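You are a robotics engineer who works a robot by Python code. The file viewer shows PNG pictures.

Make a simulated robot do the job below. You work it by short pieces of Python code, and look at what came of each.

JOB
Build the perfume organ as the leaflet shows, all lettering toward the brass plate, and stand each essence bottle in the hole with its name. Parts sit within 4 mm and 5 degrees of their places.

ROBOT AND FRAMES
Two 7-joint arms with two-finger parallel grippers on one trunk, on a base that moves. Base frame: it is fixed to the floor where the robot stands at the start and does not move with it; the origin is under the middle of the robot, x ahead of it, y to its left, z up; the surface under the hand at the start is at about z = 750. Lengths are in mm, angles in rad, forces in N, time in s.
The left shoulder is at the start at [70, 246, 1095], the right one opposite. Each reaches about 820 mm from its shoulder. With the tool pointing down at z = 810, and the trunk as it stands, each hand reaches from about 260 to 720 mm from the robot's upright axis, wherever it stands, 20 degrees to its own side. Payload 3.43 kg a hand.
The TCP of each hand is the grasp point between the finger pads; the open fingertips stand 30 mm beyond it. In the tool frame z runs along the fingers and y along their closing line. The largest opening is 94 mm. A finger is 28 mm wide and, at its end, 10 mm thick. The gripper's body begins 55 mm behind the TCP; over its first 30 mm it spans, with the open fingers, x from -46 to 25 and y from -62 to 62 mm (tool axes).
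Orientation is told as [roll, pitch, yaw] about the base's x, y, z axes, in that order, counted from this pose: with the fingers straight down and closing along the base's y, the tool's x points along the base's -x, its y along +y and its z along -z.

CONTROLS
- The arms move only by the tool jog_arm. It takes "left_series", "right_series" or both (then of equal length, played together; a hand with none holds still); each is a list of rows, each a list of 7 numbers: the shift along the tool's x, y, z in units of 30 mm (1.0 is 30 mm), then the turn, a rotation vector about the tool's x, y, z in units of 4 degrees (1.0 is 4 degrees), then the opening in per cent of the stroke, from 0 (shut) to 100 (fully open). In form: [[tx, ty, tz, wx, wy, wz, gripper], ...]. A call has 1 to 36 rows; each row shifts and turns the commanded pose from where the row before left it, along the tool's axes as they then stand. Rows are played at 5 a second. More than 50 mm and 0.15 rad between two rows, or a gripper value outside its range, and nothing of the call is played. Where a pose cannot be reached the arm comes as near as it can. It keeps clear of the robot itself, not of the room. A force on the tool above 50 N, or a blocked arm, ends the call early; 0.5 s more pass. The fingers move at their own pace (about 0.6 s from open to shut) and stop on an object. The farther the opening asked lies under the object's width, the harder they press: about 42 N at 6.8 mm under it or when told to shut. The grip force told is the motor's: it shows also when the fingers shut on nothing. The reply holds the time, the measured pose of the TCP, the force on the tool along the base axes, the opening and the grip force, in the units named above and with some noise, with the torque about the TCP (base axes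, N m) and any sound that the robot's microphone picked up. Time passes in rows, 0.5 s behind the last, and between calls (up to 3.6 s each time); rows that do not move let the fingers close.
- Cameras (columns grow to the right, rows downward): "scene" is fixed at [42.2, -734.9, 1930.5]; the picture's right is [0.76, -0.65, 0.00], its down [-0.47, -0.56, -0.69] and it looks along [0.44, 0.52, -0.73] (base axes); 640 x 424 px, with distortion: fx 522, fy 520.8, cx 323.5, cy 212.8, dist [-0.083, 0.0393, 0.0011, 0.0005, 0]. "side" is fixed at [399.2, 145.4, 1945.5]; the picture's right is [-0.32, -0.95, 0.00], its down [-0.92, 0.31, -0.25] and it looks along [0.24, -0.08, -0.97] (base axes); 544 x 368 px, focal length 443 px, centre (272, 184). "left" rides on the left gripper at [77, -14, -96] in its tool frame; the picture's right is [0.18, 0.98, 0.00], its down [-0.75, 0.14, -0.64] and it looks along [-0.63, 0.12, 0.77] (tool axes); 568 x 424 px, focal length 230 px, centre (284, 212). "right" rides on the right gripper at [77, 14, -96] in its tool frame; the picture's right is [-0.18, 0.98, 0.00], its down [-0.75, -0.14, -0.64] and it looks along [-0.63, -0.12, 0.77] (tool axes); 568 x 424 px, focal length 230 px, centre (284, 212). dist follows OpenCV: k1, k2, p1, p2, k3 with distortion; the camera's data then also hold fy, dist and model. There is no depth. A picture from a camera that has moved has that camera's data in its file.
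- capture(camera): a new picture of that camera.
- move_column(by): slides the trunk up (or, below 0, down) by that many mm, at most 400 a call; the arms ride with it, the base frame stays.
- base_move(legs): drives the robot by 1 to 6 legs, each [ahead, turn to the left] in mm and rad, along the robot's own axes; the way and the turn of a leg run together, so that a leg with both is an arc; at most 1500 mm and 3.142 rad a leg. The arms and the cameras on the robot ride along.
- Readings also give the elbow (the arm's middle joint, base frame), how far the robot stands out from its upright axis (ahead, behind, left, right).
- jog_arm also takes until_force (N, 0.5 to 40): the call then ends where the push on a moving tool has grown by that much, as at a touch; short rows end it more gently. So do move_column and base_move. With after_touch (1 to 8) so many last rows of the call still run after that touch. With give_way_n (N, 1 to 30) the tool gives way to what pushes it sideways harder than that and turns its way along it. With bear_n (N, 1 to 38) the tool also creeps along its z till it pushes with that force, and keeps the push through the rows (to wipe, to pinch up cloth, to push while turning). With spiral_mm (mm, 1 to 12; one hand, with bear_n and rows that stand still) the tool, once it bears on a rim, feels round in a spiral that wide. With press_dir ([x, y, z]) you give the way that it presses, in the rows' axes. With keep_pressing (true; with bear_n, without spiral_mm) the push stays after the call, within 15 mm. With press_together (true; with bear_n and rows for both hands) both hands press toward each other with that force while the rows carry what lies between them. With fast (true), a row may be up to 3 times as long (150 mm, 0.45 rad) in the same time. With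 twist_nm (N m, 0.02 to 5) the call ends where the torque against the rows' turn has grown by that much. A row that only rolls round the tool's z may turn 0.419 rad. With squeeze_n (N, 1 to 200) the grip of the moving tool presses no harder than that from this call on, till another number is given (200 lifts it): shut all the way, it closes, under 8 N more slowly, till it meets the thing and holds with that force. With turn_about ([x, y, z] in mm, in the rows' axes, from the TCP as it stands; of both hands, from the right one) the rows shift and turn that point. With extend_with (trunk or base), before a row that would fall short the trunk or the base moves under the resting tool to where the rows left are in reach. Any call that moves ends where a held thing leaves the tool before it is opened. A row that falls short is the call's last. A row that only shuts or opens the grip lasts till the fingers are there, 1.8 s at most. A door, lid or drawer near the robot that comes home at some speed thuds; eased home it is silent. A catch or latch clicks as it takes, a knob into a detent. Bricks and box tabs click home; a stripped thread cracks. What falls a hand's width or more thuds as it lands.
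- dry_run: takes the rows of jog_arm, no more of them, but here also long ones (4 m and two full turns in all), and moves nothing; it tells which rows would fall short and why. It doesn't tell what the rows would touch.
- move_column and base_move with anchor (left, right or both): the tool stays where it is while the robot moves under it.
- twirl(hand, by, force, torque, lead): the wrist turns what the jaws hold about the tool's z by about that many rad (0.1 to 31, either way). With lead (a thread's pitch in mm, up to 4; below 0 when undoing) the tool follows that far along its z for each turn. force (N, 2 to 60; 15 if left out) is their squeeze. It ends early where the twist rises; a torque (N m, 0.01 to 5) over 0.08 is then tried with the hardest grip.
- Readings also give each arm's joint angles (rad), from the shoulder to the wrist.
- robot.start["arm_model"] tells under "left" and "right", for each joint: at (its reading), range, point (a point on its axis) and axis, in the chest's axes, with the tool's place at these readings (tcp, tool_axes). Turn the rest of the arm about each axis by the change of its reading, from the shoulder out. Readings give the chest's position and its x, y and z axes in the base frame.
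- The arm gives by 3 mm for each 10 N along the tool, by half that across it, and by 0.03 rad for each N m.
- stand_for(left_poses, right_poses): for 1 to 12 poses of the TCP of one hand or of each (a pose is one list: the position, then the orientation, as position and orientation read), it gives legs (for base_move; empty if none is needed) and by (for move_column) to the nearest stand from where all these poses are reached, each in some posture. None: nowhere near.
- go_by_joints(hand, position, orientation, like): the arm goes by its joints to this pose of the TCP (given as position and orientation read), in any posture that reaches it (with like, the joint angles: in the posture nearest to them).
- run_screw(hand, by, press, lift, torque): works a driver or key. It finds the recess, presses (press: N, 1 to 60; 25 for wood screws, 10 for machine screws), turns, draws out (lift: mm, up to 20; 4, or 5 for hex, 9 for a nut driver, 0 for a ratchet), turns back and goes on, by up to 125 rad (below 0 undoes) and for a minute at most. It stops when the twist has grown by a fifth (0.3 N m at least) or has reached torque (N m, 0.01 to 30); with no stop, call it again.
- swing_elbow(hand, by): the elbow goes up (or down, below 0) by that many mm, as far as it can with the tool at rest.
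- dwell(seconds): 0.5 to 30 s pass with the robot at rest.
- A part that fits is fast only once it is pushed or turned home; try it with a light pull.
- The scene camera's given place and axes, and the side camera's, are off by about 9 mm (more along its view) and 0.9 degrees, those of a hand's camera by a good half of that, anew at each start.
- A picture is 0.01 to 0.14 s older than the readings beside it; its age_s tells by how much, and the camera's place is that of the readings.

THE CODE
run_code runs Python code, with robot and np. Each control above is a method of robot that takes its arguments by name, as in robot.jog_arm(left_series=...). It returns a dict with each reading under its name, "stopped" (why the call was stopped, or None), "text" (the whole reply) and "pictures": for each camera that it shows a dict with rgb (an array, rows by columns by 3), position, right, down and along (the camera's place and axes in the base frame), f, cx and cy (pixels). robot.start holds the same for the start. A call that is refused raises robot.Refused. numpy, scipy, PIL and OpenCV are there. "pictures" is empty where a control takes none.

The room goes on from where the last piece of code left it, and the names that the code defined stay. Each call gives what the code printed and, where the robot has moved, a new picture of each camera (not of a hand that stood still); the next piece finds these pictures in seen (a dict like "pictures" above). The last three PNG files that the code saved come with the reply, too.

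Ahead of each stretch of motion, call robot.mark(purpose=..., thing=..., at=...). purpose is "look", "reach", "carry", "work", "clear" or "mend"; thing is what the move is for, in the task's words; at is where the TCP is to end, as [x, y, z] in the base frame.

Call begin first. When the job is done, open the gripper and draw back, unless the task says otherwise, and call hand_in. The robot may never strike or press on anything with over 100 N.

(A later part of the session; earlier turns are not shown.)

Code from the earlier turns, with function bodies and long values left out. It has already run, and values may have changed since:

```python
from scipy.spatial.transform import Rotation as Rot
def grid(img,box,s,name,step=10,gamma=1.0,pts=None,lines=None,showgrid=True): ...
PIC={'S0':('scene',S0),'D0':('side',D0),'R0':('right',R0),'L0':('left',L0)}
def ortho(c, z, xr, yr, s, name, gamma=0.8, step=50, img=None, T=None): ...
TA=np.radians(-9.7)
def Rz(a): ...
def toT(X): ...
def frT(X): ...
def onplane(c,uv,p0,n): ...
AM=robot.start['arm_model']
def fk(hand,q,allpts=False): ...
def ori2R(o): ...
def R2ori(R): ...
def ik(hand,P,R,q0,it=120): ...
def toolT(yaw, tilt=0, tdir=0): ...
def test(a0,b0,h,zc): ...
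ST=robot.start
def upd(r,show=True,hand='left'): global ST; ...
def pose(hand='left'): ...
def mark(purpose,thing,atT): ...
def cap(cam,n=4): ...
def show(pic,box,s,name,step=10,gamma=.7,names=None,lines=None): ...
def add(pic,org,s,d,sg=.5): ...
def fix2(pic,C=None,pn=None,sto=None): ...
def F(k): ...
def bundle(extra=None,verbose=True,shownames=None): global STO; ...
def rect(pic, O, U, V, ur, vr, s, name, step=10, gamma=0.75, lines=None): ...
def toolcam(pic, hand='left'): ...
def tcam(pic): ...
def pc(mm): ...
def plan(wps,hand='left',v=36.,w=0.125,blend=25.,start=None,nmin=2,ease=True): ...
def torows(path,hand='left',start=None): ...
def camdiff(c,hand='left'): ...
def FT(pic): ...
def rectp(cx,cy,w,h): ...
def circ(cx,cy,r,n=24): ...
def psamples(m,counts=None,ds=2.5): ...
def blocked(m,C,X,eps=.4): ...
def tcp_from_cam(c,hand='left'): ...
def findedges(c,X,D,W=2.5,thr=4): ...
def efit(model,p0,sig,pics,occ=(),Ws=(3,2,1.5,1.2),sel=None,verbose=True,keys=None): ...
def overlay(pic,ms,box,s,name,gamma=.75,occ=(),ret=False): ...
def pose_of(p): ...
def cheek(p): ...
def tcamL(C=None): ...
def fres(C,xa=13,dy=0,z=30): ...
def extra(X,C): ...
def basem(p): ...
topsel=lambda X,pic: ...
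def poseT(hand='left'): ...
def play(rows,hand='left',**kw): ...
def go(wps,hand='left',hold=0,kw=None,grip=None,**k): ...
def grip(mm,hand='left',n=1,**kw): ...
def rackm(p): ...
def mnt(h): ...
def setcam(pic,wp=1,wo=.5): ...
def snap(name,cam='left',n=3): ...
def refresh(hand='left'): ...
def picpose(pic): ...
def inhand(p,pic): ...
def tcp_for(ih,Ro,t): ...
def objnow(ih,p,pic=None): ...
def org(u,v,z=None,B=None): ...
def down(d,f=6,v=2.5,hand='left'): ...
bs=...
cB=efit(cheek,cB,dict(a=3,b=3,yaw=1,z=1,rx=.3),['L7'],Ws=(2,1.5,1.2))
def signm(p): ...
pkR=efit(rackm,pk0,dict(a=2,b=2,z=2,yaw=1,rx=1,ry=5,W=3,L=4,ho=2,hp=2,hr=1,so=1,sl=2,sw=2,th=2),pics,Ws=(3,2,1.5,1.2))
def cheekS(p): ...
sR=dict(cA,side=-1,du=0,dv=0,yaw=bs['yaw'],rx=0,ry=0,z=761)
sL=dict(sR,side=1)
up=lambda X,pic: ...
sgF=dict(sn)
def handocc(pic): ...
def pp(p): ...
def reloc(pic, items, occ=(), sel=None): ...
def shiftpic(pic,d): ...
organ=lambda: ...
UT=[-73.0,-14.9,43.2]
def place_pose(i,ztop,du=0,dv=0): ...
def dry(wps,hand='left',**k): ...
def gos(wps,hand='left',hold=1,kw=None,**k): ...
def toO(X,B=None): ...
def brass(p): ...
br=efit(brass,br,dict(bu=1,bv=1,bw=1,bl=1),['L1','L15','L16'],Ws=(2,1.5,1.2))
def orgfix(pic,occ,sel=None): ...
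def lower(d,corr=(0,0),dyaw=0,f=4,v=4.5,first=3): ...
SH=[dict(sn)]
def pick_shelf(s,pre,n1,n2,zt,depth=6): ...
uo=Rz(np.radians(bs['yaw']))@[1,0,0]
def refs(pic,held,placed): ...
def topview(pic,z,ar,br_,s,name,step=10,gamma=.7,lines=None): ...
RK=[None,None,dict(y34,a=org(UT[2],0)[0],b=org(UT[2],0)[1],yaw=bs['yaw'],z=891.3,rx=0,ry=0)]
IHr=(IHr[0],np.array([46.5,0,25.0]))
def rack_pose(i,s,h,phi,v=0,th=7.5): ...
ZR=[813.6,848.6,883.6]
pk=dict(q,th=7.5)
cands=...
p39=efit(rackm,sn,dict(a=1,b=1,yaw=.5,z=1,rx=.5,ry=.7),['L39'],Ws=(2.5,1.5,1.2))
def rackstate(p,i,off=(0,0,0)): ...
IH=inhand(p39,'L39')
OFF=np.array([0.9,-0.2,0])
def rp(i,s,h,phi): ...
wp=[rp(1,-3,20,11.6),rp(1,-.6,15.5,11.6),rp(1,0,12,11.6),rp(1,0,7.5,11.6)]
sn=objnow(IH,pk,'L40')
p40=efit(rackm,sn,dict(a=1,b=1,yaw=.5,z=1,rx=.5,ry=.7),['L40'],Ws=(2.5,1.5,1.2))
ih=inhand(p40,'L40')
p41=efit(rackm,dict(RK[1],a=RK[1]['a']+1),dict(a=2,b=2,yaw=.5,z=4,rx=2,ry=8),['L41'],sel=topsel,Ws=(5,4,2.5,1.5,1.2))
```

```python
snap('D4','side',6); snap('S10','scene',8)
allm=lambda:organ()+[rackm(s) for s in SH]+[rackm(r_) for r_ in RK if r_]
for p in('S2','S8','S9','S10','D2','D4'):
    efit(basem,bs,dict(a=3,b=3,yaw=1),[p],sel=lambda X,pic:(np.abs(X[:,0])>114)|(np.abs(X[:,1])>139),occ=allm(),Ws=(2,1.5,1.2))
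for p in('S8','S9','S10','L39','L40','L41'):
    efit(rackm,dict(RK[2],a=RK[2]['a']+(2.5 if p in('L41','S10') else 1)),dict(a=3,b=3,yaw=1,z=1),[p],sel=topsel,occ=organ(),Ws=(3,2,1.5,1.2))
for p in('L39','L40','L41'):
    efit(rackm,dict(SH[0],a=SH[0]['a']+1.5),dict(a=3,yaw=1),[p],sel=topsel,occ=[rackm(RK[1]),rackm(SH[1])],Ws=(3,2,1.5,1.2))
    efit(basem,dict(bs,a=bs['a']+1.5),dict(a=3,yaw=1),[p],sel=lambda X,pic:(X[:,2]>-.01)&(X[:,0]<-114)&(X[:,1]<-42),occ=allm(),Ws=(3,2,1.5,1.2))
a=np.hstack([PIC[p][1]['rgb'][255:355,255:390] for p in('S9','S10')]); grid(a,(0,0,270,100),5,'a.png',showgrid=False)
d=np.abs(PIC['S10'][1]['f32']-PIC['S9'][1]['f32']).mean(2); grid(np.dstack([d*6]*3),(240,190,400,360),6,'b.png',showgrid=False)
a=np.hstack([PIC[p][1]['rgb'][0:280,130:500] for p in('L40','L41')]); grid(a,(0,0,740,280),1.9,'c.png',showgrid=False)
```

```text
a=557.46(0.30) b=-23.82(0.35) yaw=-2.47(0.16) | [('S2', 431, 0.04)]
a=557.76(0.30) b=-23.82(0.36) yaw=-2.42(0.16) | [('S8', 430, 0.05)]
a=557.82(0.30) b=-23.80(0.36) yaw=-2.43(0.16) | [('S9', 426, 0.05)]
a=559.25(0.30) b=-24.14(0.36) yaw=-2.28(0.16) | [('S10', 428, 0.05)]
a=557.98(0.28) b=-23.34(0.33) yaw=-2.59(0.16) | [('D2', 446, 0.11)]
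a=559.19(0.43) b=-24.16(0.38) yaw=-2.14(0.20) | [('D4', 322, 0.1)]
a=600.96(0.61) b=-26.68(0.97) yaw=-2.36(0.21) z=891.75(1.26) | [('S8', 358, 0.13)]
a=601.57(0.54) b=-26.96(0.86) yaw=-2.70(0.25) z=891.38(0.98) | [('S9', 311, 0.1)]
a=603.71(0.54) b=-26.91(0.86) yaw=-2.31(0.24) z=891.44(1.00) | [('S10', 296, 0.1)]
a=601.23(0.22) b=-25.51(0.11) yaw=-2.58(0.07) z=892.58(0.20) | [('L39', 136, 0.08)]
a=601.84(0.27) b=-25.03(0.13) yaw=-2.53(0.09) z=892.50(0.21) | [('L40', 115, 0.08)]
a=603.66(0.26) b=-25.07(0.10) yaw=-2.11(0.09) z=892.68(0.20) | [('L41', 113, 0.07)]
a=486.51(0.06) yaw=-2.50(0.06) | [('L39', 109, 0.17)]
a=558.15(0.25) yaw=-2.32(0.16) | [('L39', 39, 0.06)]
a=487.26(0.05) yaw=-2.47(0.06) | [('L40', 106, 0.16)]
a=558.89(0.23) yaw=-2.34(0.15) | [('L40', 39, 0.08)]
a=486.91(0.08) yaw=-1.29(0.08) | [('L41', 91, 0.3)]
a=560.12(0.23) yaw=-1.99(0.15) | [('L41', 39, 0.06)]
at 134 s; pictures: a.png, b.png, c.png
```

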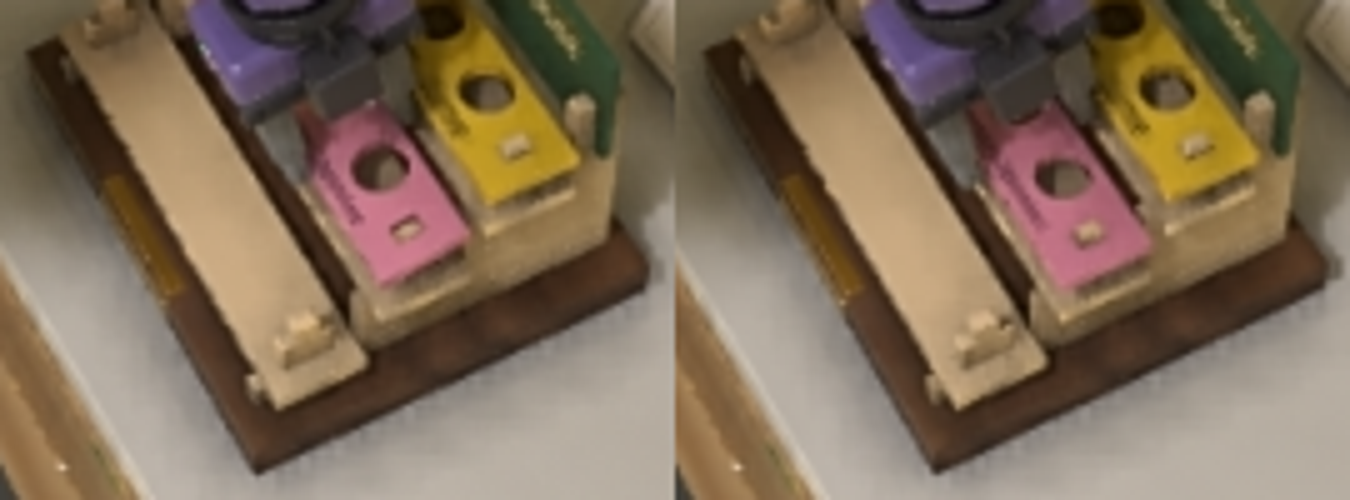

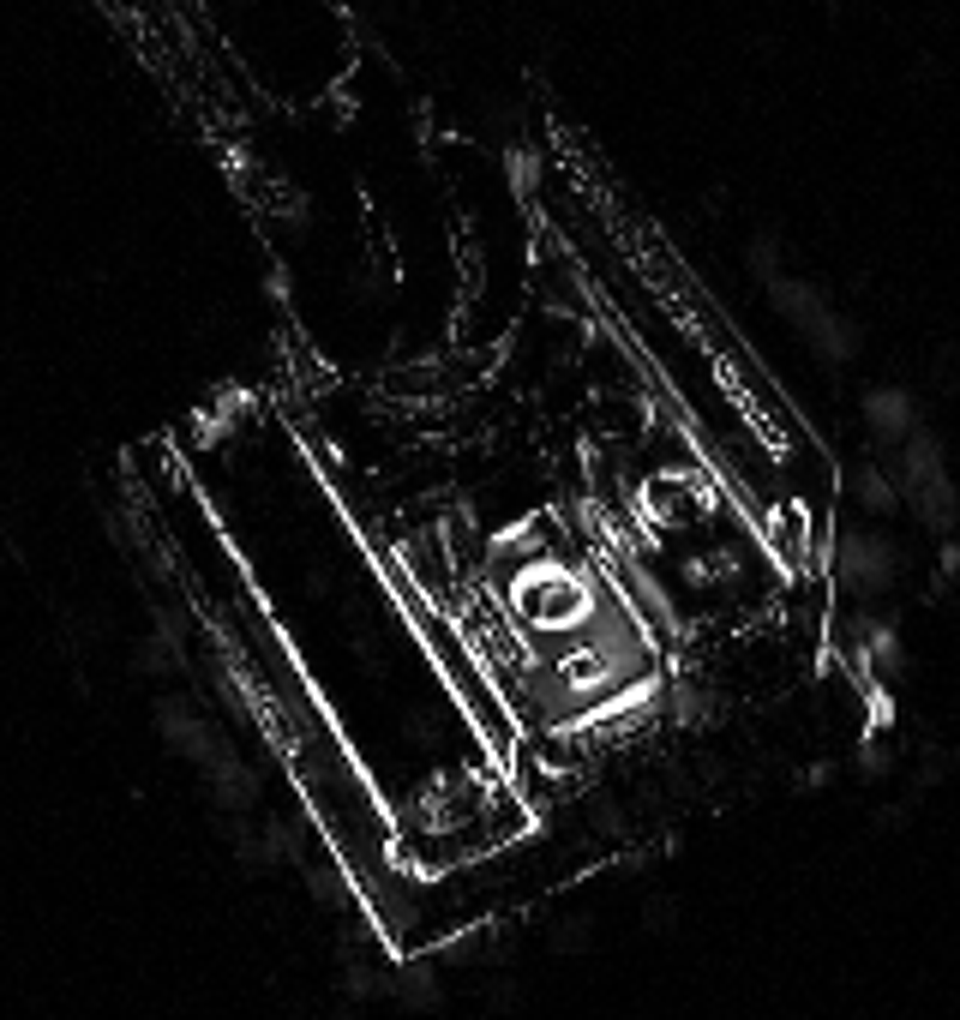

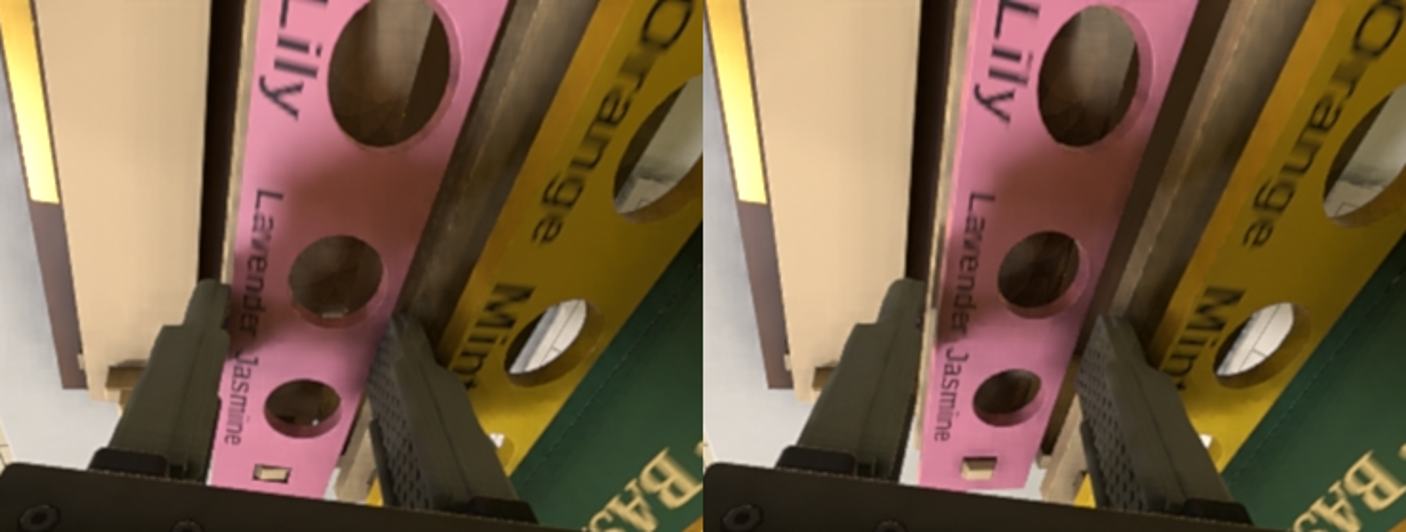

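```python
def setorgan(a,b,yaw):
    global br,sgF,uo
    bs.update(a=a,b=b,yaw=yaw); br.update(a=a,b=b,yaw=yaw); uo=Rz(np.radians(yaw))@[1,0,0]
    for s_ in(sR,sL): s_.update(yaw=yaw)
    sgF.update(a=org(88.3,0)[0],b=org(88.3,0)[1],yaw=yaw)
    for i in range(3):
        for s in(SH[i],RK[i]):
            if s: s.update(a=org(UT[i]+.3,0)[0],b=org(UT[i]+.3,0)[1],yaw=yaw)
setorgan(559.75,-23.8,-2.15)
RK[2].update(z=891.8); RK[1].update(z=856.8)
p41=efit(rackm,dict(RK[1],a=RK[1]['a']+1),dict(a=2,b=2,yaw=.5,z=2,rx=1,ry=3),['L41'],sel=topsel,Ws=(3,2.5,1.5,1.2)); rackstate(p41,1)
pu=dict(pkR,a=750,b=623,z=772,yaw=-90,rx=0,ry=12,th=7.5)
pics=['L0','L7','L8','R0','D0','D3','S0','S2']
pu=efit(rackm,pu,dict(a=3,b=3,z=3,yaw=1,rx=1,ry=8),pics,sel=topsel,occ=[cheek(cB)],Ws=(5,4,3,2,1.5))
pu=efit(rackm,pu,dict(a=3,b=3,z=3,yaw=1,rx=1,ry=8),pics,occ=[cheek(cB)],Ws=(2,1.5,1.2))
overlay('L8',[rackm(pu)],(330,0,530,260),4.2,'a.png',occ=[cheek(cB)]); overlay('D3',[rackm(pu)],None,9,'b.png')
overlay('L41',[rackm(p41),rackm(RK[2])],(200,0,440,275),3.5,'c.png',gamma=.7)
```

```text
a=545.46(0.09) b=-23.16(0.11) yaw=-1.91(0.08) z=858.29(0.30) rx=0.52(0.16) ry=-0.85(0.45) | [('L41', 207, 0.19)]
s,v,h [0.71 0.17 2.19] dyaw 0.24 rx 0.52 phi 0.85
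a=750.31(0.08) b=621.43(0.11) z=772.50(0.22) yaw=-90.22(0.07) rx=0.83(0.17) ry=9.63(0.31) | [('L0', 51, 0.28), ('L7', 236, 0.23), ('L8', 210, 0.24), ('R0', 125, 0.36), ('D0', 376, 0.09), ('D3', 376, 0.09), ('S0', 233, 0.11), ('S2', 213, 0.11)]
a=750.22(0.06) b=621.26(0.08) z=774.08(0.16) yaw=-90.11(0.04) rx=0.43(0.13) ry=16.02(0.34) | [('L0', 85, 0.17), ('L7', 334, 0.16), ('L8', 244, 0.21), ('R0', 203, 0.19), ('D0', 577, 0.09), ('D3', 582, 0.08), ('S0', 328, 0.16), ('S2', 305, 0.14)]
at 134 s; pictures: a.png, b.png, c.png
```

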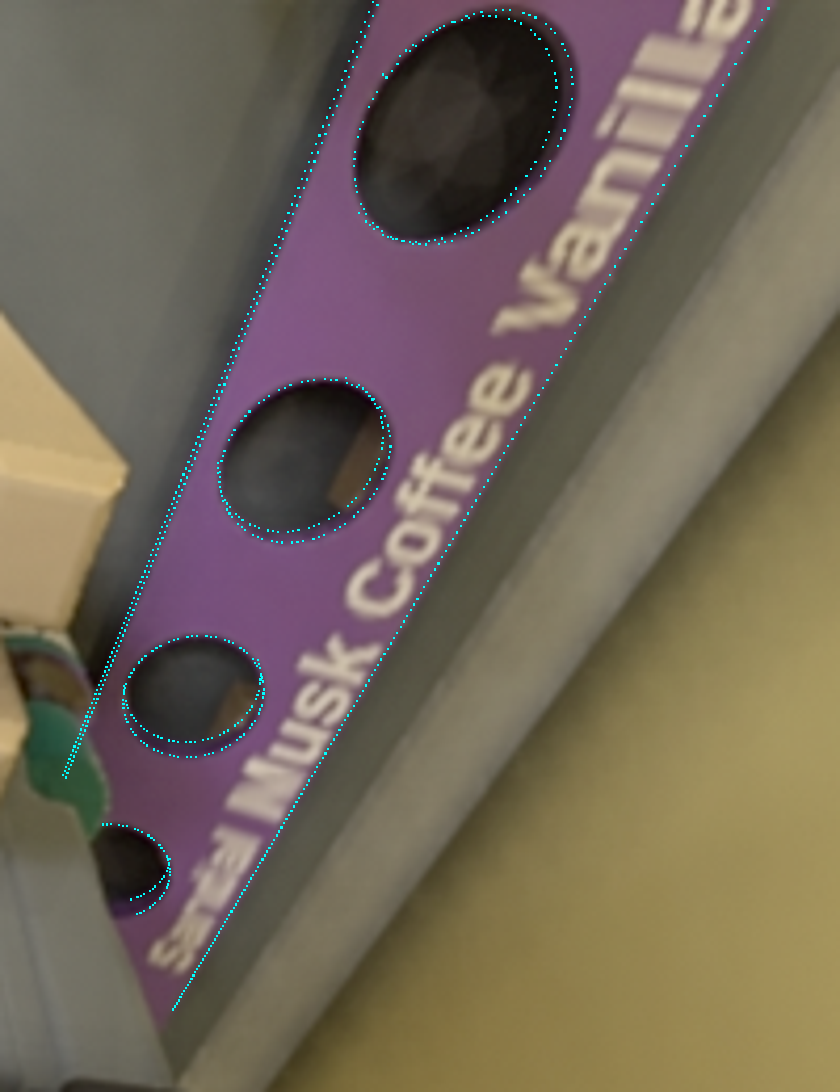

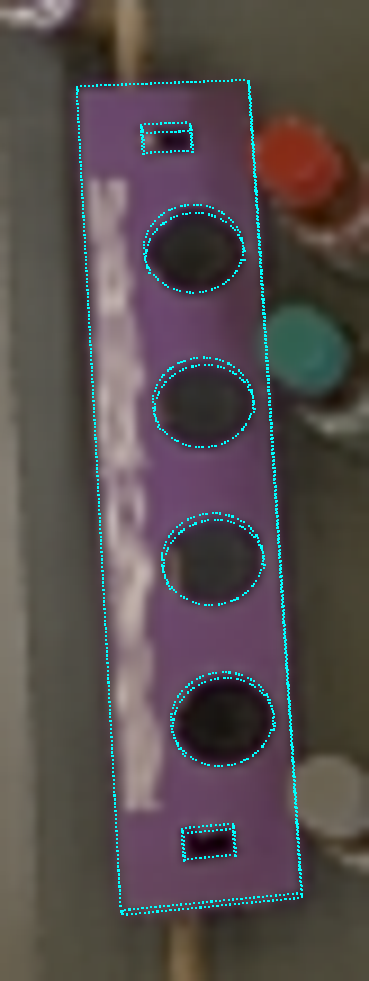

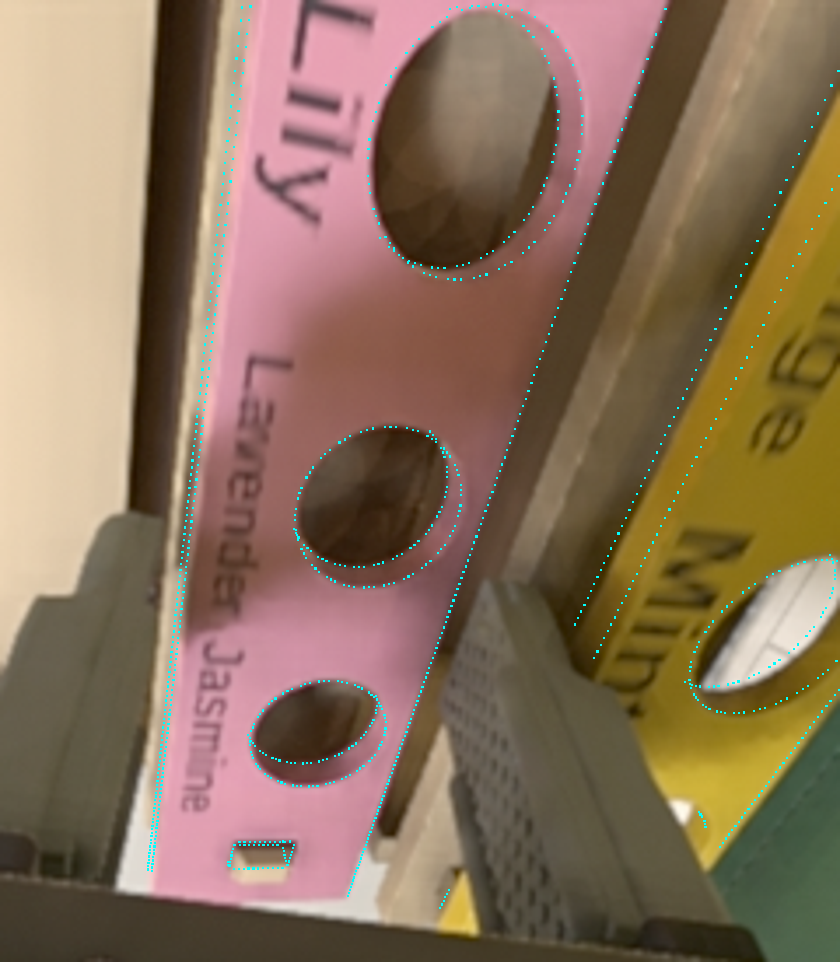

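```python
Rch=Rz(TA).T@np.array(ST['chest axes']).T; Cch=toT(ST['chest position'])
def ikT(P,R,q0=None,it=150):
    q,e,pts=ik('left',Rch.T@(np.asarray(P)-Cch),Rch.T@R,ST['left_joint angles'] if q0 is None else q0,it); return q,e,pts@Rch.T+Cch
def trace(wps,q0=None,start=None,**k):
    q=np.array(ST['left_joint angles'] if q0 is None else q0); worst=0; mx=[]
    for P,R,g in plan(wps,start=start,**k):
        q,e,pts=ikT(P,R,q,40); worst=max(worst,e); mx.append(pts[3])
    print('  worst',round(worst,3),'q',q,'elbow',pts[3].round(),'wrist',pts[5].round()); return q
Rk,tk=pose_of(pu)
for name,M,x in(('yaw0',np.array([[0,-1,0],[-1,0,0],[0,0,-1.]]),-46),('yaw-180',np.array([[0,1,0],[1,0,0],[0,0,-1.]]),46)):
    IHt=(M,np.array([x,0,26.5])); Pg,Rg=tcp_for(IHt,Rk,tk); print(name,Pg,np.degrees(R2ori(Rg)))
    q=trace([((640,100,990),toolT(-90)),(Pg-60*Rg[:,2],Rg),(Pg,Rg)])
    IH_=IH; IH=IHt; Pf,Rf=rack_pose(0,0,9,14); IH=IH_
    print(' place',Pf,np.degrees(R2ori(Rf)))
    trace([(Pg+[0,0,150],Rg),((650,120,990),Rf),((520,-60,950),Rf),(Pf,Rf)],q0=q,start=(Pg,Rg))
```

```text
yaw0 [704.   614.13 799.22] [16.02 -0.42 -0.22]
  worst 0.001 q [ 2.73  0.81 -1.37  1.82  0.15 -0.39 -0.39] elbow [ 577.  416. 1257.] wrist [702. 562. 982.]
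 place [476.86 -66.72 855.59] [-14.     0.    87.85]
  worst 0.062 q [ 2.53 -0.39  0.18  1.85  0.2  -0.61  2.99] elbow [ 348.  141. 1297.] wrist [ 447.  -56. 1044.]
yaw-180 [704.   614.13 799.22] [-16.02   0.42 179.78]
  worst 0.04 q [ 2.96  0.84 -1.41  1.83 -0.47 -0.42 -2.99] elbow [ 558.  454. 1264.] wrist [703. 554. 979.]
 place [476.86 -66.72 855.59] [ 14.     0.   -92.15]
  worst 0.133 q [ 2.52 -0.39  0.23  1.83  0.04 -0.64  0.05] elbow [ 348.  138. 1294.] wrist [ 431.  -65. 1040.]
at 134 s; pictures: none, as the robot has not moved
```

```python
def dryrows(poses):
    rows=torows([(np.array(p[0],float),p[1],60.) for p in poses]); r=robot.dry_run(left_series=rows); return r['text']
def via(wps,n=34):
    for v,w in((40,.13),(60,.2),(80,.25),(110,.35),(150,.45)):
        pa=plan(wps,v=v,w=w,blend=0,ease=False)
        if len(pa)<=36: return pa
MA=np.array([[0,-1,0],[-1,0,0],[0,0,-1.]]); MB=np.array([[0,1,0],[1,0,0],[0,0,-1.]])
IH_=IH; P0,R0_=poseT()
for name,M,sgn in(('yaw0',MA,-1),('yaw-180',MB,1)):
  for off in(46,22):
    IHt=(M,np.array([sgn*off,0,26.5])); Pg,Rg=tcp_for(IHt,Rk,tk); IH=IHt; Pf,Rf=rack_pose(0,0,9,13); Ph,_=rack_pose(0,-14,70,13)
    up=(P0+[-10,0,90],R0_); 
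    if sgn>0: w1=[up,(Ph,Rf),(Pf,Rf)]
    else: w1=[up,(Ph+[30,0,40],toolT(0)),(Ph,Rf),(Pf,Rf)]
    print(name,off,'place:',dryrows(via(w1))[:230])
    print('     pick:',dryrows(via([up,((640,100,990),toolT(-90)),(Pg-90*Rg[:,2],Rg),(Pg,Rg)]))[:230])
IH=IH_
```

```text
yaw0 46 place: left hand would fall short: row 26, 27, 28 (row 26: the arm would meet the robot's body; short by 2.0 mm and 0.07 rad; another posture of the arm reaches the last pose; with extend_with the robot looks for a place from which the r
     pick: every row is in reach
yaw0 22 place: left hand would fall short: row 27, 28, 29 (row 27: the arm would meet the robot's body; short by 4.0 mm and 0.105 rad; another posture of the arm reaches the last pose; with extend_with the robot looks for a place from which the 
     pick: every row is in reach
yaw-180 46 place: every row is in reach
     pick: every row is in reach
yaw-180 22 place: every row is in reach
     pick: every row is in reach
at 134 s; pictures: scene, side
```

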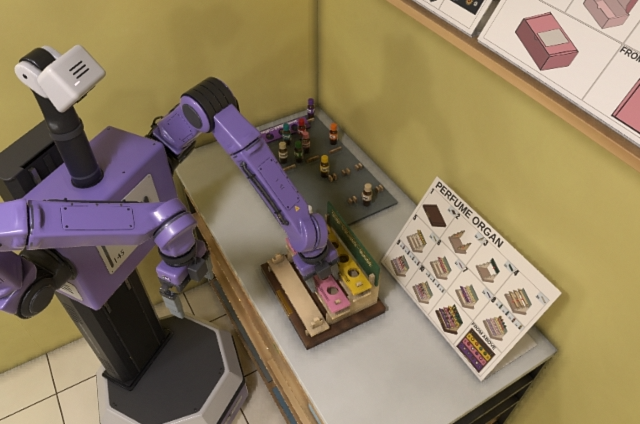

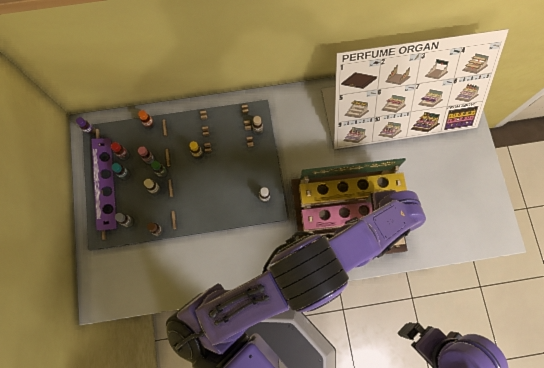

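```python
IHr=(MB,np.array([46,0,26.5])); Pg,Rg=tcp_for(IHr,Rk,tk)
P0,R0_=poseT()
wp=[(P0+R0_@[0,-3.5,-3],R0_,54),(P0+R0_@[0,-7,-45],R0_,54),((545,-50,985),toolT(-92),56),((660,130,992),toolT(-105),58),((700,420,965),toolT(-165),60),(Pg-130*Rg[:,2],Rg,60),(Pg-62*Rg[:,2],Rg,60)]
mark('reach','purple rack',Pg)
r=gos(wp,v=36,blend=8)
print(toT(ST['left_elbow']))
snap('L42'); pu42=efit(rackm,pu,dict(a=2,b=2,yaw=1,z=1,rx=.3,ry=1),['L42'],Ws=(3,2,1.5,1.2))
overlay('L42',[rackm(pu42)],(100,0,520,280),3,'a.png')
snap('S11','scene',6); snap('D5','side',6)
overlay('S11',allm()+[basem(bs)],None,7,'b.png')
for p in('S11','D5'): efit(basem,bs,dict(a=3,b=3,yaw=1),[p],sel=lambda X,pic:(np.abs(X[:,0])>114)|(np.abs(X[:,1])>139),occ=allm(),Ws=(2,1.5,1.2))
```

```text
dry 26 left hand would fall short: row 21, 22, 23 (row 21: joint 1, 7 at its end (1 is at the shoulder); short by 25.0 mm and 0.052 rad; another posture of the arm reaches the last pose; with extend_with the robot looks for a place from which the rows are in reach)
Traceback (most recent call last):
  File "code76", line 6, in <module>
    r=gos(wp,v=36,blend=8)
  File "code48", line 7, in gos
    assert dry(wps,hand,**k),'not in reach'
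           ~~~^^^^^^^^^^^^^^
AssertionError: not in reach
at 134 s; pictures: scene, side
```

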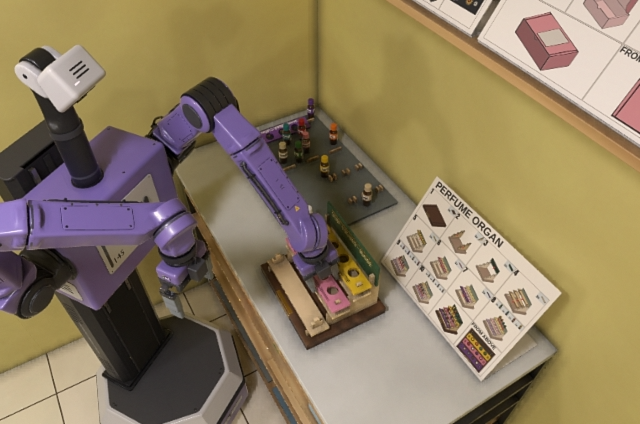

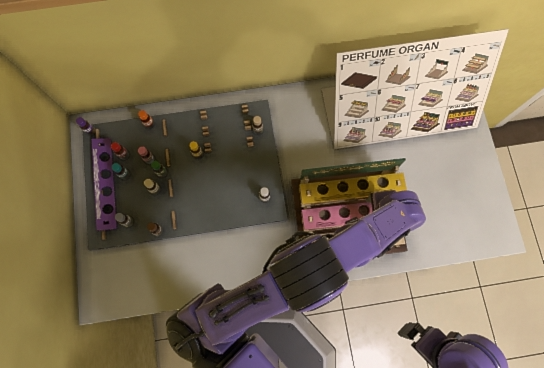

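```python
Rg2=lambda dy: Rz(np.radians(dy))@Rg
head=[(P0+R0_@[0,-3.5,-3],R0_,54),(P0+R0_@[0,-7,-45],R0_,54),((545,-50,985),toolT(-92),56),((660,130,992),toolT(-105),58),((705,420,935),Rg2(35),60)]
for h1,dy,h2 in((105,12,70),(100,6,62),(95,0,62)):
    wp=head+[(Pg-h1*Rg[:,2],Rg2(dy),60),(Pg-h2*Rg[:,2],Rg,60)]
    print(h1,dy,end=' '); dry(wp,v=36,blend=8)
    print('  +grip+lift',dryrows(via(wp+[(Pg,Rg),(Pg+[0,0,60],Rg),(Pg+[0,0,100],Rg)]))[:160])
```

```text
105 12 dry 26 left hand would fall short: row 25 (row 25: joint 1, 7 at its end (1 is at the shoulder); short by 15.0 mm and 0.105 rad; another posture of the arm reaches the last pose; with extend_with the robot looks for a place from which the rows are in reach)
  +grip+lift every row is in reach
100 6 dry 26 left hand would fall short: row 24, 25 (row 24: joint 1, 7 at its end (1 is at the shoulder); short by 7.0 mm and 0.017 rad; another posture of the arm reaches the last pose; with extend_with the robot looks for a place from which the rows are in reach)
  +grip+lift every row is in reach
95 0 dry 26 left hand would fall short: row 24 (row 24: joint 1, 7 at its end (1 is at the shoulder); short by 19.0 mm and 0.07 rad; another posture of the arm reaches the last pose; with extend_with the robot looks for a place from which the rows are in reach)
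  +grip+lift every row is in reach
at 134 s; pictures: scene, side
```

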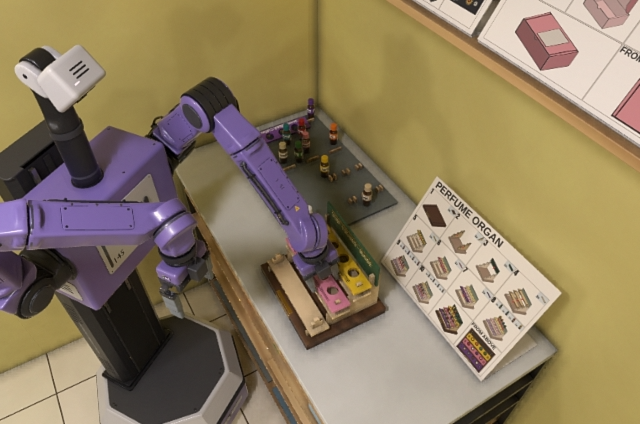

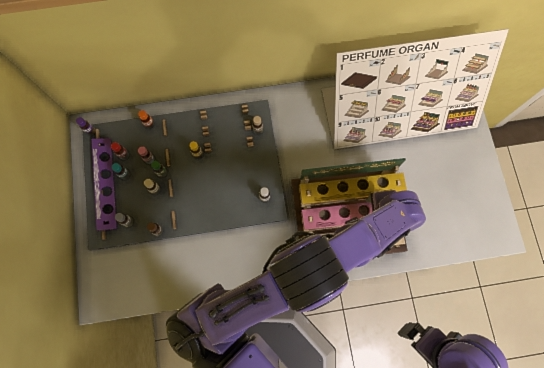

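```python
from scipy.optimize import minimize
RG=np.array(AM['left']['range'])
def margin(P,R,q0,C=None,Rc=None):
    C=Cch if C is None else C; Rc=Rch if Rc is None else Rc
    Pl=Rc.T@(np.asarray(P)-C); Rl=Rc.T@R
    def con(x):
        p,r=fk('left',x[:7]); return np.r_[(p-Pl)/300,Rot.from_matrix(Rl.T@r).as_rotvec()]
    s=minimize(lambda x:-x[7],np.r_[q0,0],constraints=[dict(type='eq',fun=con),dict(type='ineq',fun=lambda x:np.r_[x[:7]-RG[:,0]-x[7],RG[:,1]-x[:7]-x[7]])],method='SLSQP',options=dict(maxiter=60))
    return (round(float(s.x[7]),3) if np.abs(con(s.x)).max()<2e-3 else None),s.x[:7]
qa=[2.9,0.84,-1.41,1.83,-0.47,-0.42,-2.9]; qb=[2.5,-0.3,0.2,1.8,0.04,-0.64,0.05]
IH_=IH; IH=IHr; Pf,Rf=rack_pose(0,0,9,13); IH=IH_
for dz in(0,60,120,160):
    C=Cch+[0,0,dz]; print('dz',dz)
    for n,P in(('grip',Pg),('pre',Pg-62*Rg[:,2]),('lift',Pg+[0,0,100]),('hi',Pg-120*Rg[:,2])): print('  ',n,*margin(P,Rg,qa,C))
    print('   place',*margin(Pf,Rf,qb,C))
```

```text
dz 0
   grip -0.042 [ 3.01  0.84 -1.45  1.82 -0.44 -0.44 -3.04]
   pre -0.067 [ 3.03  0.65 -1.43  1.91 -0.35 -0.56 -3.07]
   lift -0.134 [ 3.1   0.57 -1.49  1.89 -0.28 -0.67 -3.14]
   hi -0.085 [ 3.05  0.49 -1.41  1.96 -0.24 -0.69 -3.09]
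   place 0.685 [ 2.19  0.28  0.71  1.83 -0.94 -1.16  0.9 ]
dz 60
   grip 0.048 [ 2.92  1.01 -1.39  1.73 -0.55 -0.34 -2.95]
   pre 0.005 [ 2.96  0.82 -1.4   1.86 -0.45 -0.43 -3.  ]
   lift -0.086 [ 3.05  0.73 -1.47  1.86 -0.38 -0.52 -3.09]
   hi -0.029 [ 3.    0.64 -1.39  1.94 -0.35 -0.54 -3.03]
   place 0.738 [ 1.96  0.34  0.79  1.78 -1.16 -1.21  1.01]
dz 120
   grip 0.177 [ 2.79  1.19 -1.27  1.61 -0.69 -0.29 -2.82]
   pre 0.11 [ 2.86  0.99 -1.32  1.77 -0.58 -0.33 -2.89]
   lift -0.015 [ 2.98  0.9  -1.43  1.79 -0.48 -0.4  -3.02]
   hi 0.055 [ 2.91  0.81 -1.34  1.88 -0.47 -0.41 -2.95]
   place 0.827 [ 1.65  0.43  0.98  1.69 -1.39 -1.35  1.08]
dz 160
   grip 0.291 [ 2.68  1.32 -1.15  1.5  -0.81 -0.28 -2.71]
   pre 0.205 [ 2.76  1.11 -1.24  1.69 -0.68 -0.29 -2.8 ]
   lift 0.048 [ 2.92  1.01 -1.39  1.73 -0.55 -0.34 -2.95]
   hi 0.131 [ 2.84  0.92 -1.29  1.83 -0.56 -0.34 -2.87]
   place 0.907 [ 1.27  0.51  1.32  1.61 -1.6  -1.58  1.08]
at 134 s; pictures: none, as the robot has not moved
```

```python
P0,R0_=poseT()
r=go([(P0+R0_@[0,-4,-3],R0_,54),(P0+R0_@[0,-9,-14],R0_,54)],v=12,blend=0,ease=False)
mark('reach','purple rack',Pg)
r=upd(robot.move_column(by=150)); refresh(); print(r['chest position'],r['trunk travel left (down, up)'])
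Cch=toT(ST['chest position'])
wp=[((670,170,1010),toolT(-110),58),((705,430,945),Rg2(25),60),(Pg-120*Rg[:,2],Rg,60),(Pg-62*Rg[:,2],Rg,60)]
print(dryrows(via(wp+[(Pg,Rg),(Pg+[0,0,60],Rg),(Pg+[0,-5,100],Rg)]))[:200])
r=gos(wp,v=38,blend=15)
print(toT(ST['left_elbow']))
snap('L42'); pu42=efit(rackm,pu,dict(a=2,b=2,yaw=1,z=1,rx=.3,ry=1),['L42'],Ws=(3,2,1.5,1.2))
overlay('L42',[rackm(pu42)],(100,0,520,280),3,'a.png')
snap('S11','scene',6); snap('D5','side',6)
overlay('S11',allm()+[basem(bs)],None,7,'b.png')
for p in('S11','D5'): efit(basem,bs,dict(a=3,b=3,yaw=1),[p],sel=lambda X,pic:(np.abs(X[:,0])>114)|(np.abs(X[:,1])>139),occ=allm(),Ws=(2,1.5,1.2))
```

```text
t=135.2 stop=None | left T=[524.5  -67.69 902.4 ] oriT=[ 11.34   0.86 -92.  ] F_T=[1.06 0.89 0.  ] M_T=[ 0.02 -0.03  0.02] w=53.7 gf=0.0 q=[ 2.54 -0.21  0.18  1.76  0.03 -0.82 -0.01]
    left joints allow a turn about the tool's z of: [4.014, -0.175]
   est [524.54 -67.12 902.25] [ 11.27   0.77 -91.98] read-cam [-0.03 -1.77  0.41]
t=137.7 stop=None | left T=[ 523.63  -67.94 1050.8 ] oriT=[ 11.12   0.8  -91.94] F_T=[ 0.16  0.23 -0.6 ] M_T=[-0.01  0.03  0.02] w=53.7 gf=0.1 q=[ 2.54 -0.21  0.19  1.76  0.03 -0.82 -0.01]
   est [ 523.86  -67.67 1050.92] [ 11.12   0.81 -91.92] read-cam [-0.79 -0.93 -0.38]
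[145.6, 249.0, 1245.1] [-826.0, 14.0]
every row is in reach
dry 23 every row is in reach
t=142.9 stop=None | left T=[705.78 597.15 859.8 ] oriT=[-15.81   0.34 179.58] F_T=[ 0.69 -0.49 -0.1 ] M_T=[-0.    0.01 -0.02] w=60.0 gf=0.0 q=[ 2.85  1.09 -1.29  1.7  -0.73 -0.33 -2.76]
    left joints allow a turn about the tool's z of: [0.349, -6.283]
   est [706.58 596.95 859.56] [-15.82   0.36 179.59] read-cam [-2.7   0.67  0.81]
[ 587.43  472.84 1348.1 ]
a=748.73(0.10) b=621.47(0.09) yaw=-90.07(0.04) z=775.19(0.27) rx=-0.11(0.15) ry=18.49(0.41) | [('L42', 368, 0.18)]
a=559.32(0.28) b=-24.15(0.36) yaw=-2.28(0.16) | [('S11', 426, 0.04)]
a=559.62(0.26) b=-23.49(0.31) yaw=-2.13(0.15) | [('D5', 453, 0.11)]
at 143 s; pictures: scene, right, left, side, a.png, b.png
```

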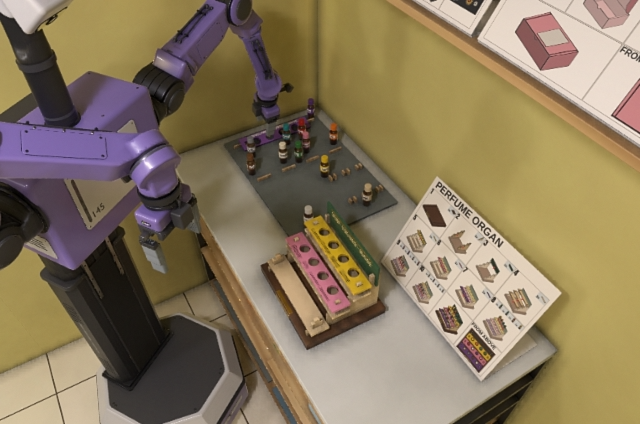

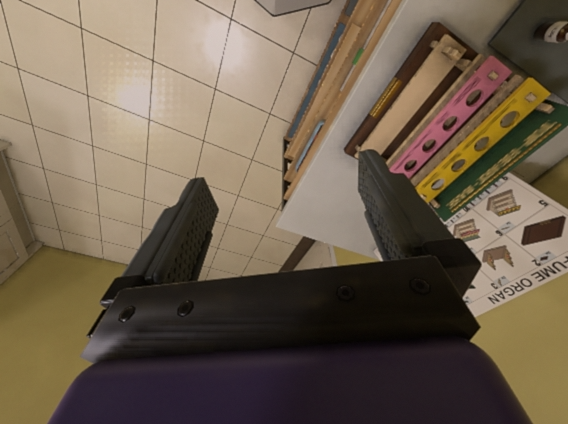

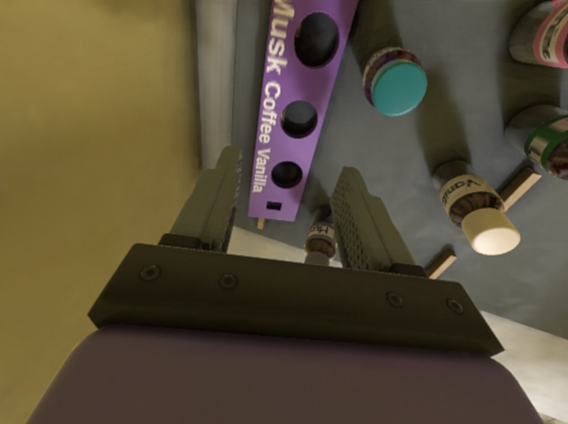

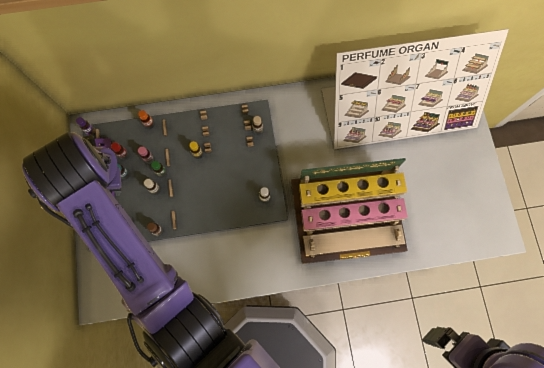

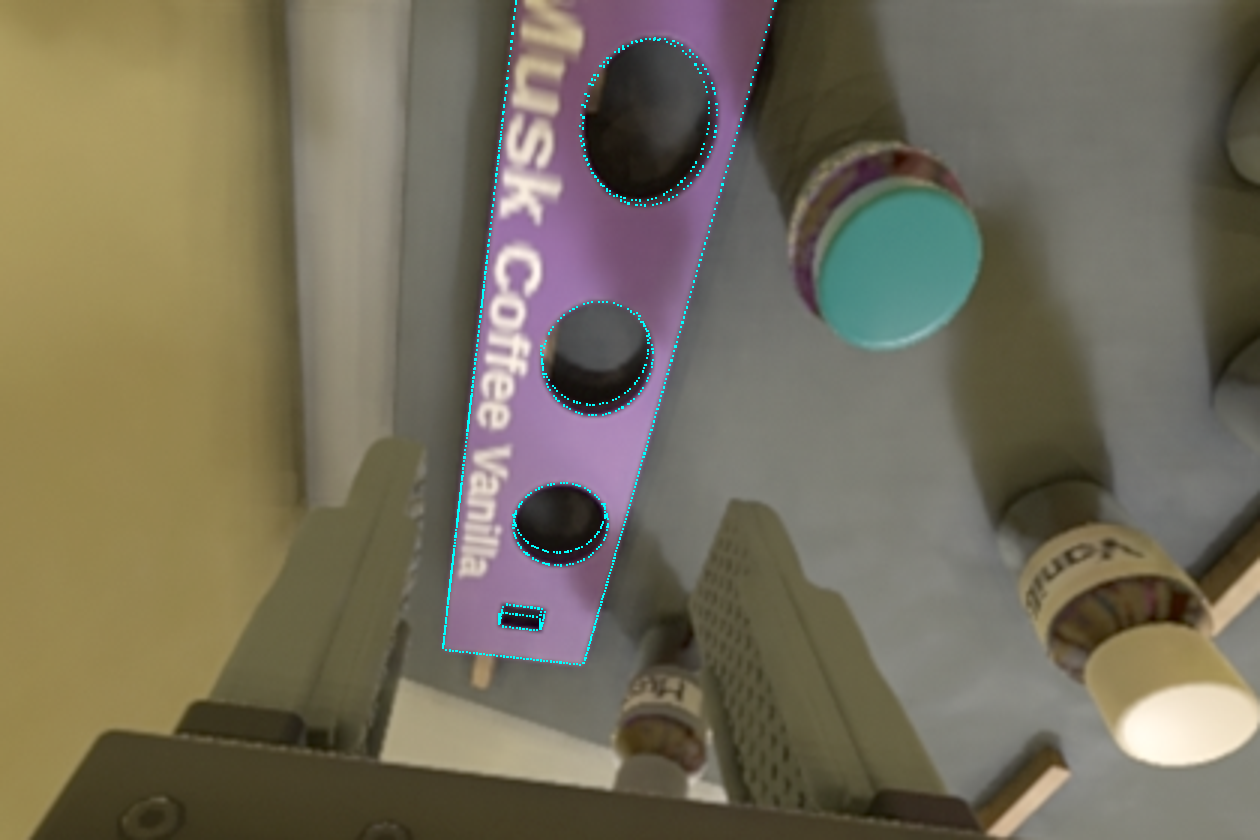

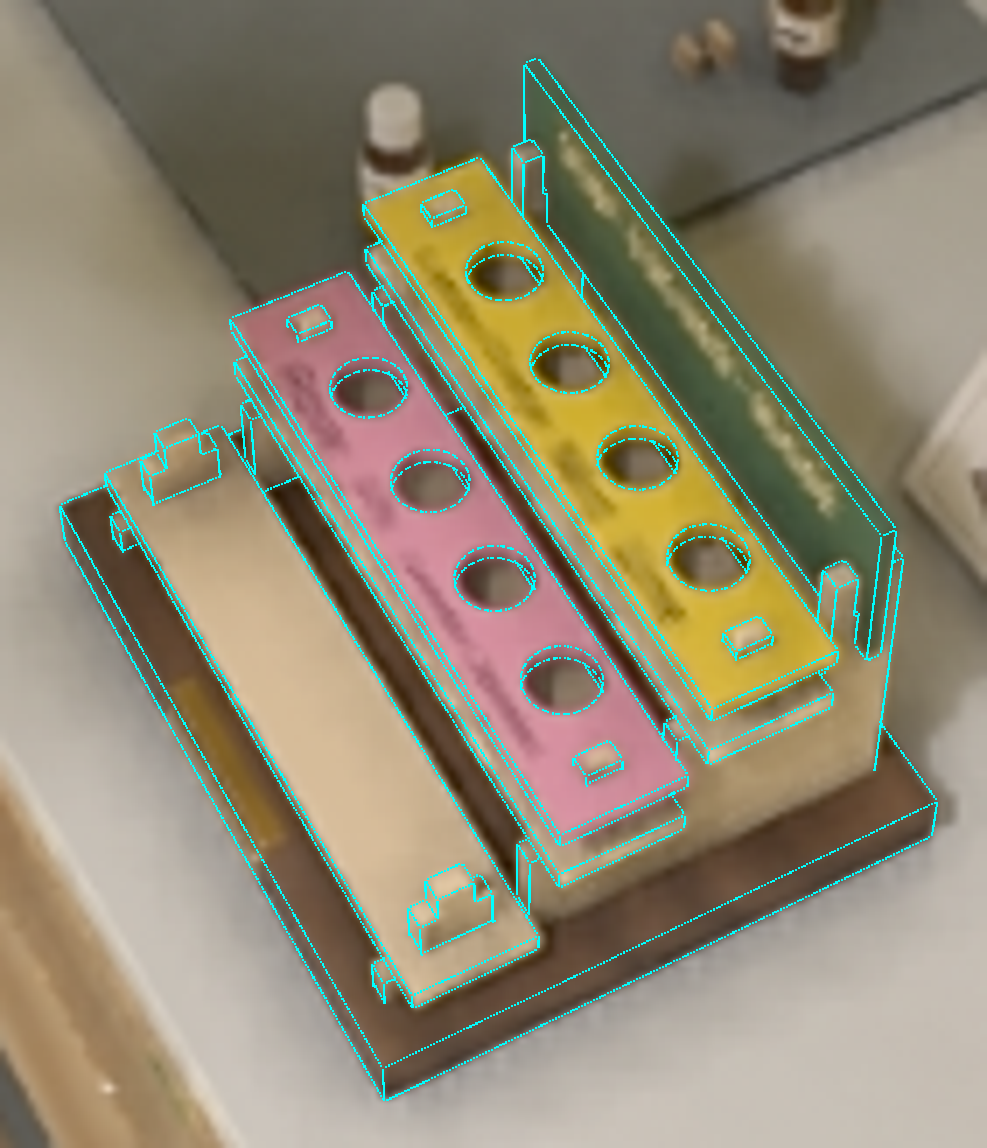

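```python
o=efit(rackm,dict(pu,ry=18,z=774.8),dict(a=3,b=3,z=3,yaw=1,rx=1,ry=3),['L7','L8','L42'],occ=[],Ws=(3,2,1.5,1.2),sel=lambda X,pic:(X[:,1]<60)|(pic=='L42'))
pu42.update(ry=18.4,rx=0)
Rk,tk=pose_of(pu42); rel=4.3
Rg=Rk@Rot.from_euler('y',np.radians(-rel)).as_matrix()@MB.T
edge=tk+Rk@[25.1,-46,0]      # rear top edge at the grip
Pg=edge-Rg@[0,25.2,30-4.2]; print(Pg,np.degrees(R2ori(Rg)))
r=gos([(Pg-16*Rg[:,2],Rg,57)],v=20,hold=0)
r=go([(Pg,Rg,55.5)],v=5,ease=False,kw=dict(until_force=4))
snap('L43'); q=efit(rackm,pu42,dict(a=2,b=2,yaw=1,z=2,rx=.3,ry=.5),['L43'],Ws=(3,2,1.5,1.2)); ih=inhand(q,'L43'); print(ih[1],np.degrees(Rot.from_matrix(MB.T@ih[0]).as_rotvec()))
print('rear top edge in tool',ih[1]+ih[0]@[25,-46,0],'front bottom',ih[1]+ih[0]@[-25,-46,-7.5])
overlay('L43',[rackm(q)],(130,0,460,280),3.2,'a.png')
```

```text
a=750.17(0.06) b=621.54(0.09) z=774.04(0.20) yaw=-90.06(0.04) rx=-1.17(0.15) ry=19.17(0.41) | [('L7', 284, 0.36), ('L8', 259, 0.31), ('L42', 326, 0.3)]
[702.72 615.87 798.43] [-14.1    0.   179.93]
dry 5 every row is in reach
t=144.4 stop=None | left T=[702.19 609.83 812.7 ] oriT=[-14.09  -0.11 179.64] F_T=[-0.25  0.87 -0.6 ] M_T=[0.01 0.02 0.01] w=57.0 gf=0.0 q=[ 2.89  1.25 -1.33  1.56 -0.72 -0.31 -2.83]
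    left joints allow a turn about the tool's z of: [0.175, -6.283]
   est [702.66 609.72 812.79] [-14.08  -0.1  179.7 ] read-cam [-1.58  0.47 -0.27]
t=145.7 stop=None | left T=[703.14 617.91 799.  ] oriT=[-13.87  -0.17 179.81] F_T=[ 0.15 -0.28  0.4 ] M_T=[ 0.02 -0.02 -0.03] w=56.2 gf=0.1 q=[ 2.82  1.3  -1.28  1.51 -0.65 -0.3  -2.89]
    left joints allow a turn about the tool's z of: [0.175, -6.283]
   est [703.77 617.49 798.67] [-13.92  -0.14 179.83] read-cam [-2.17  1.33  1.14]
a=748.93(0.12) b=621.28(0.06) yaw=-89.88(0.04) z=773.97(0.18) rx=0.15(0.13) ry=17.58(0.38) | [('L43', 290, 0.21)]
[45.2   2.1  24.82] [0.2  3.66 0.32]
rear top edge in tool [-0.65 27.3  26.58] front bottom [ -0.91 -23.08  30.87]
at 146 s; pictures: scene, left, side, a.png
```

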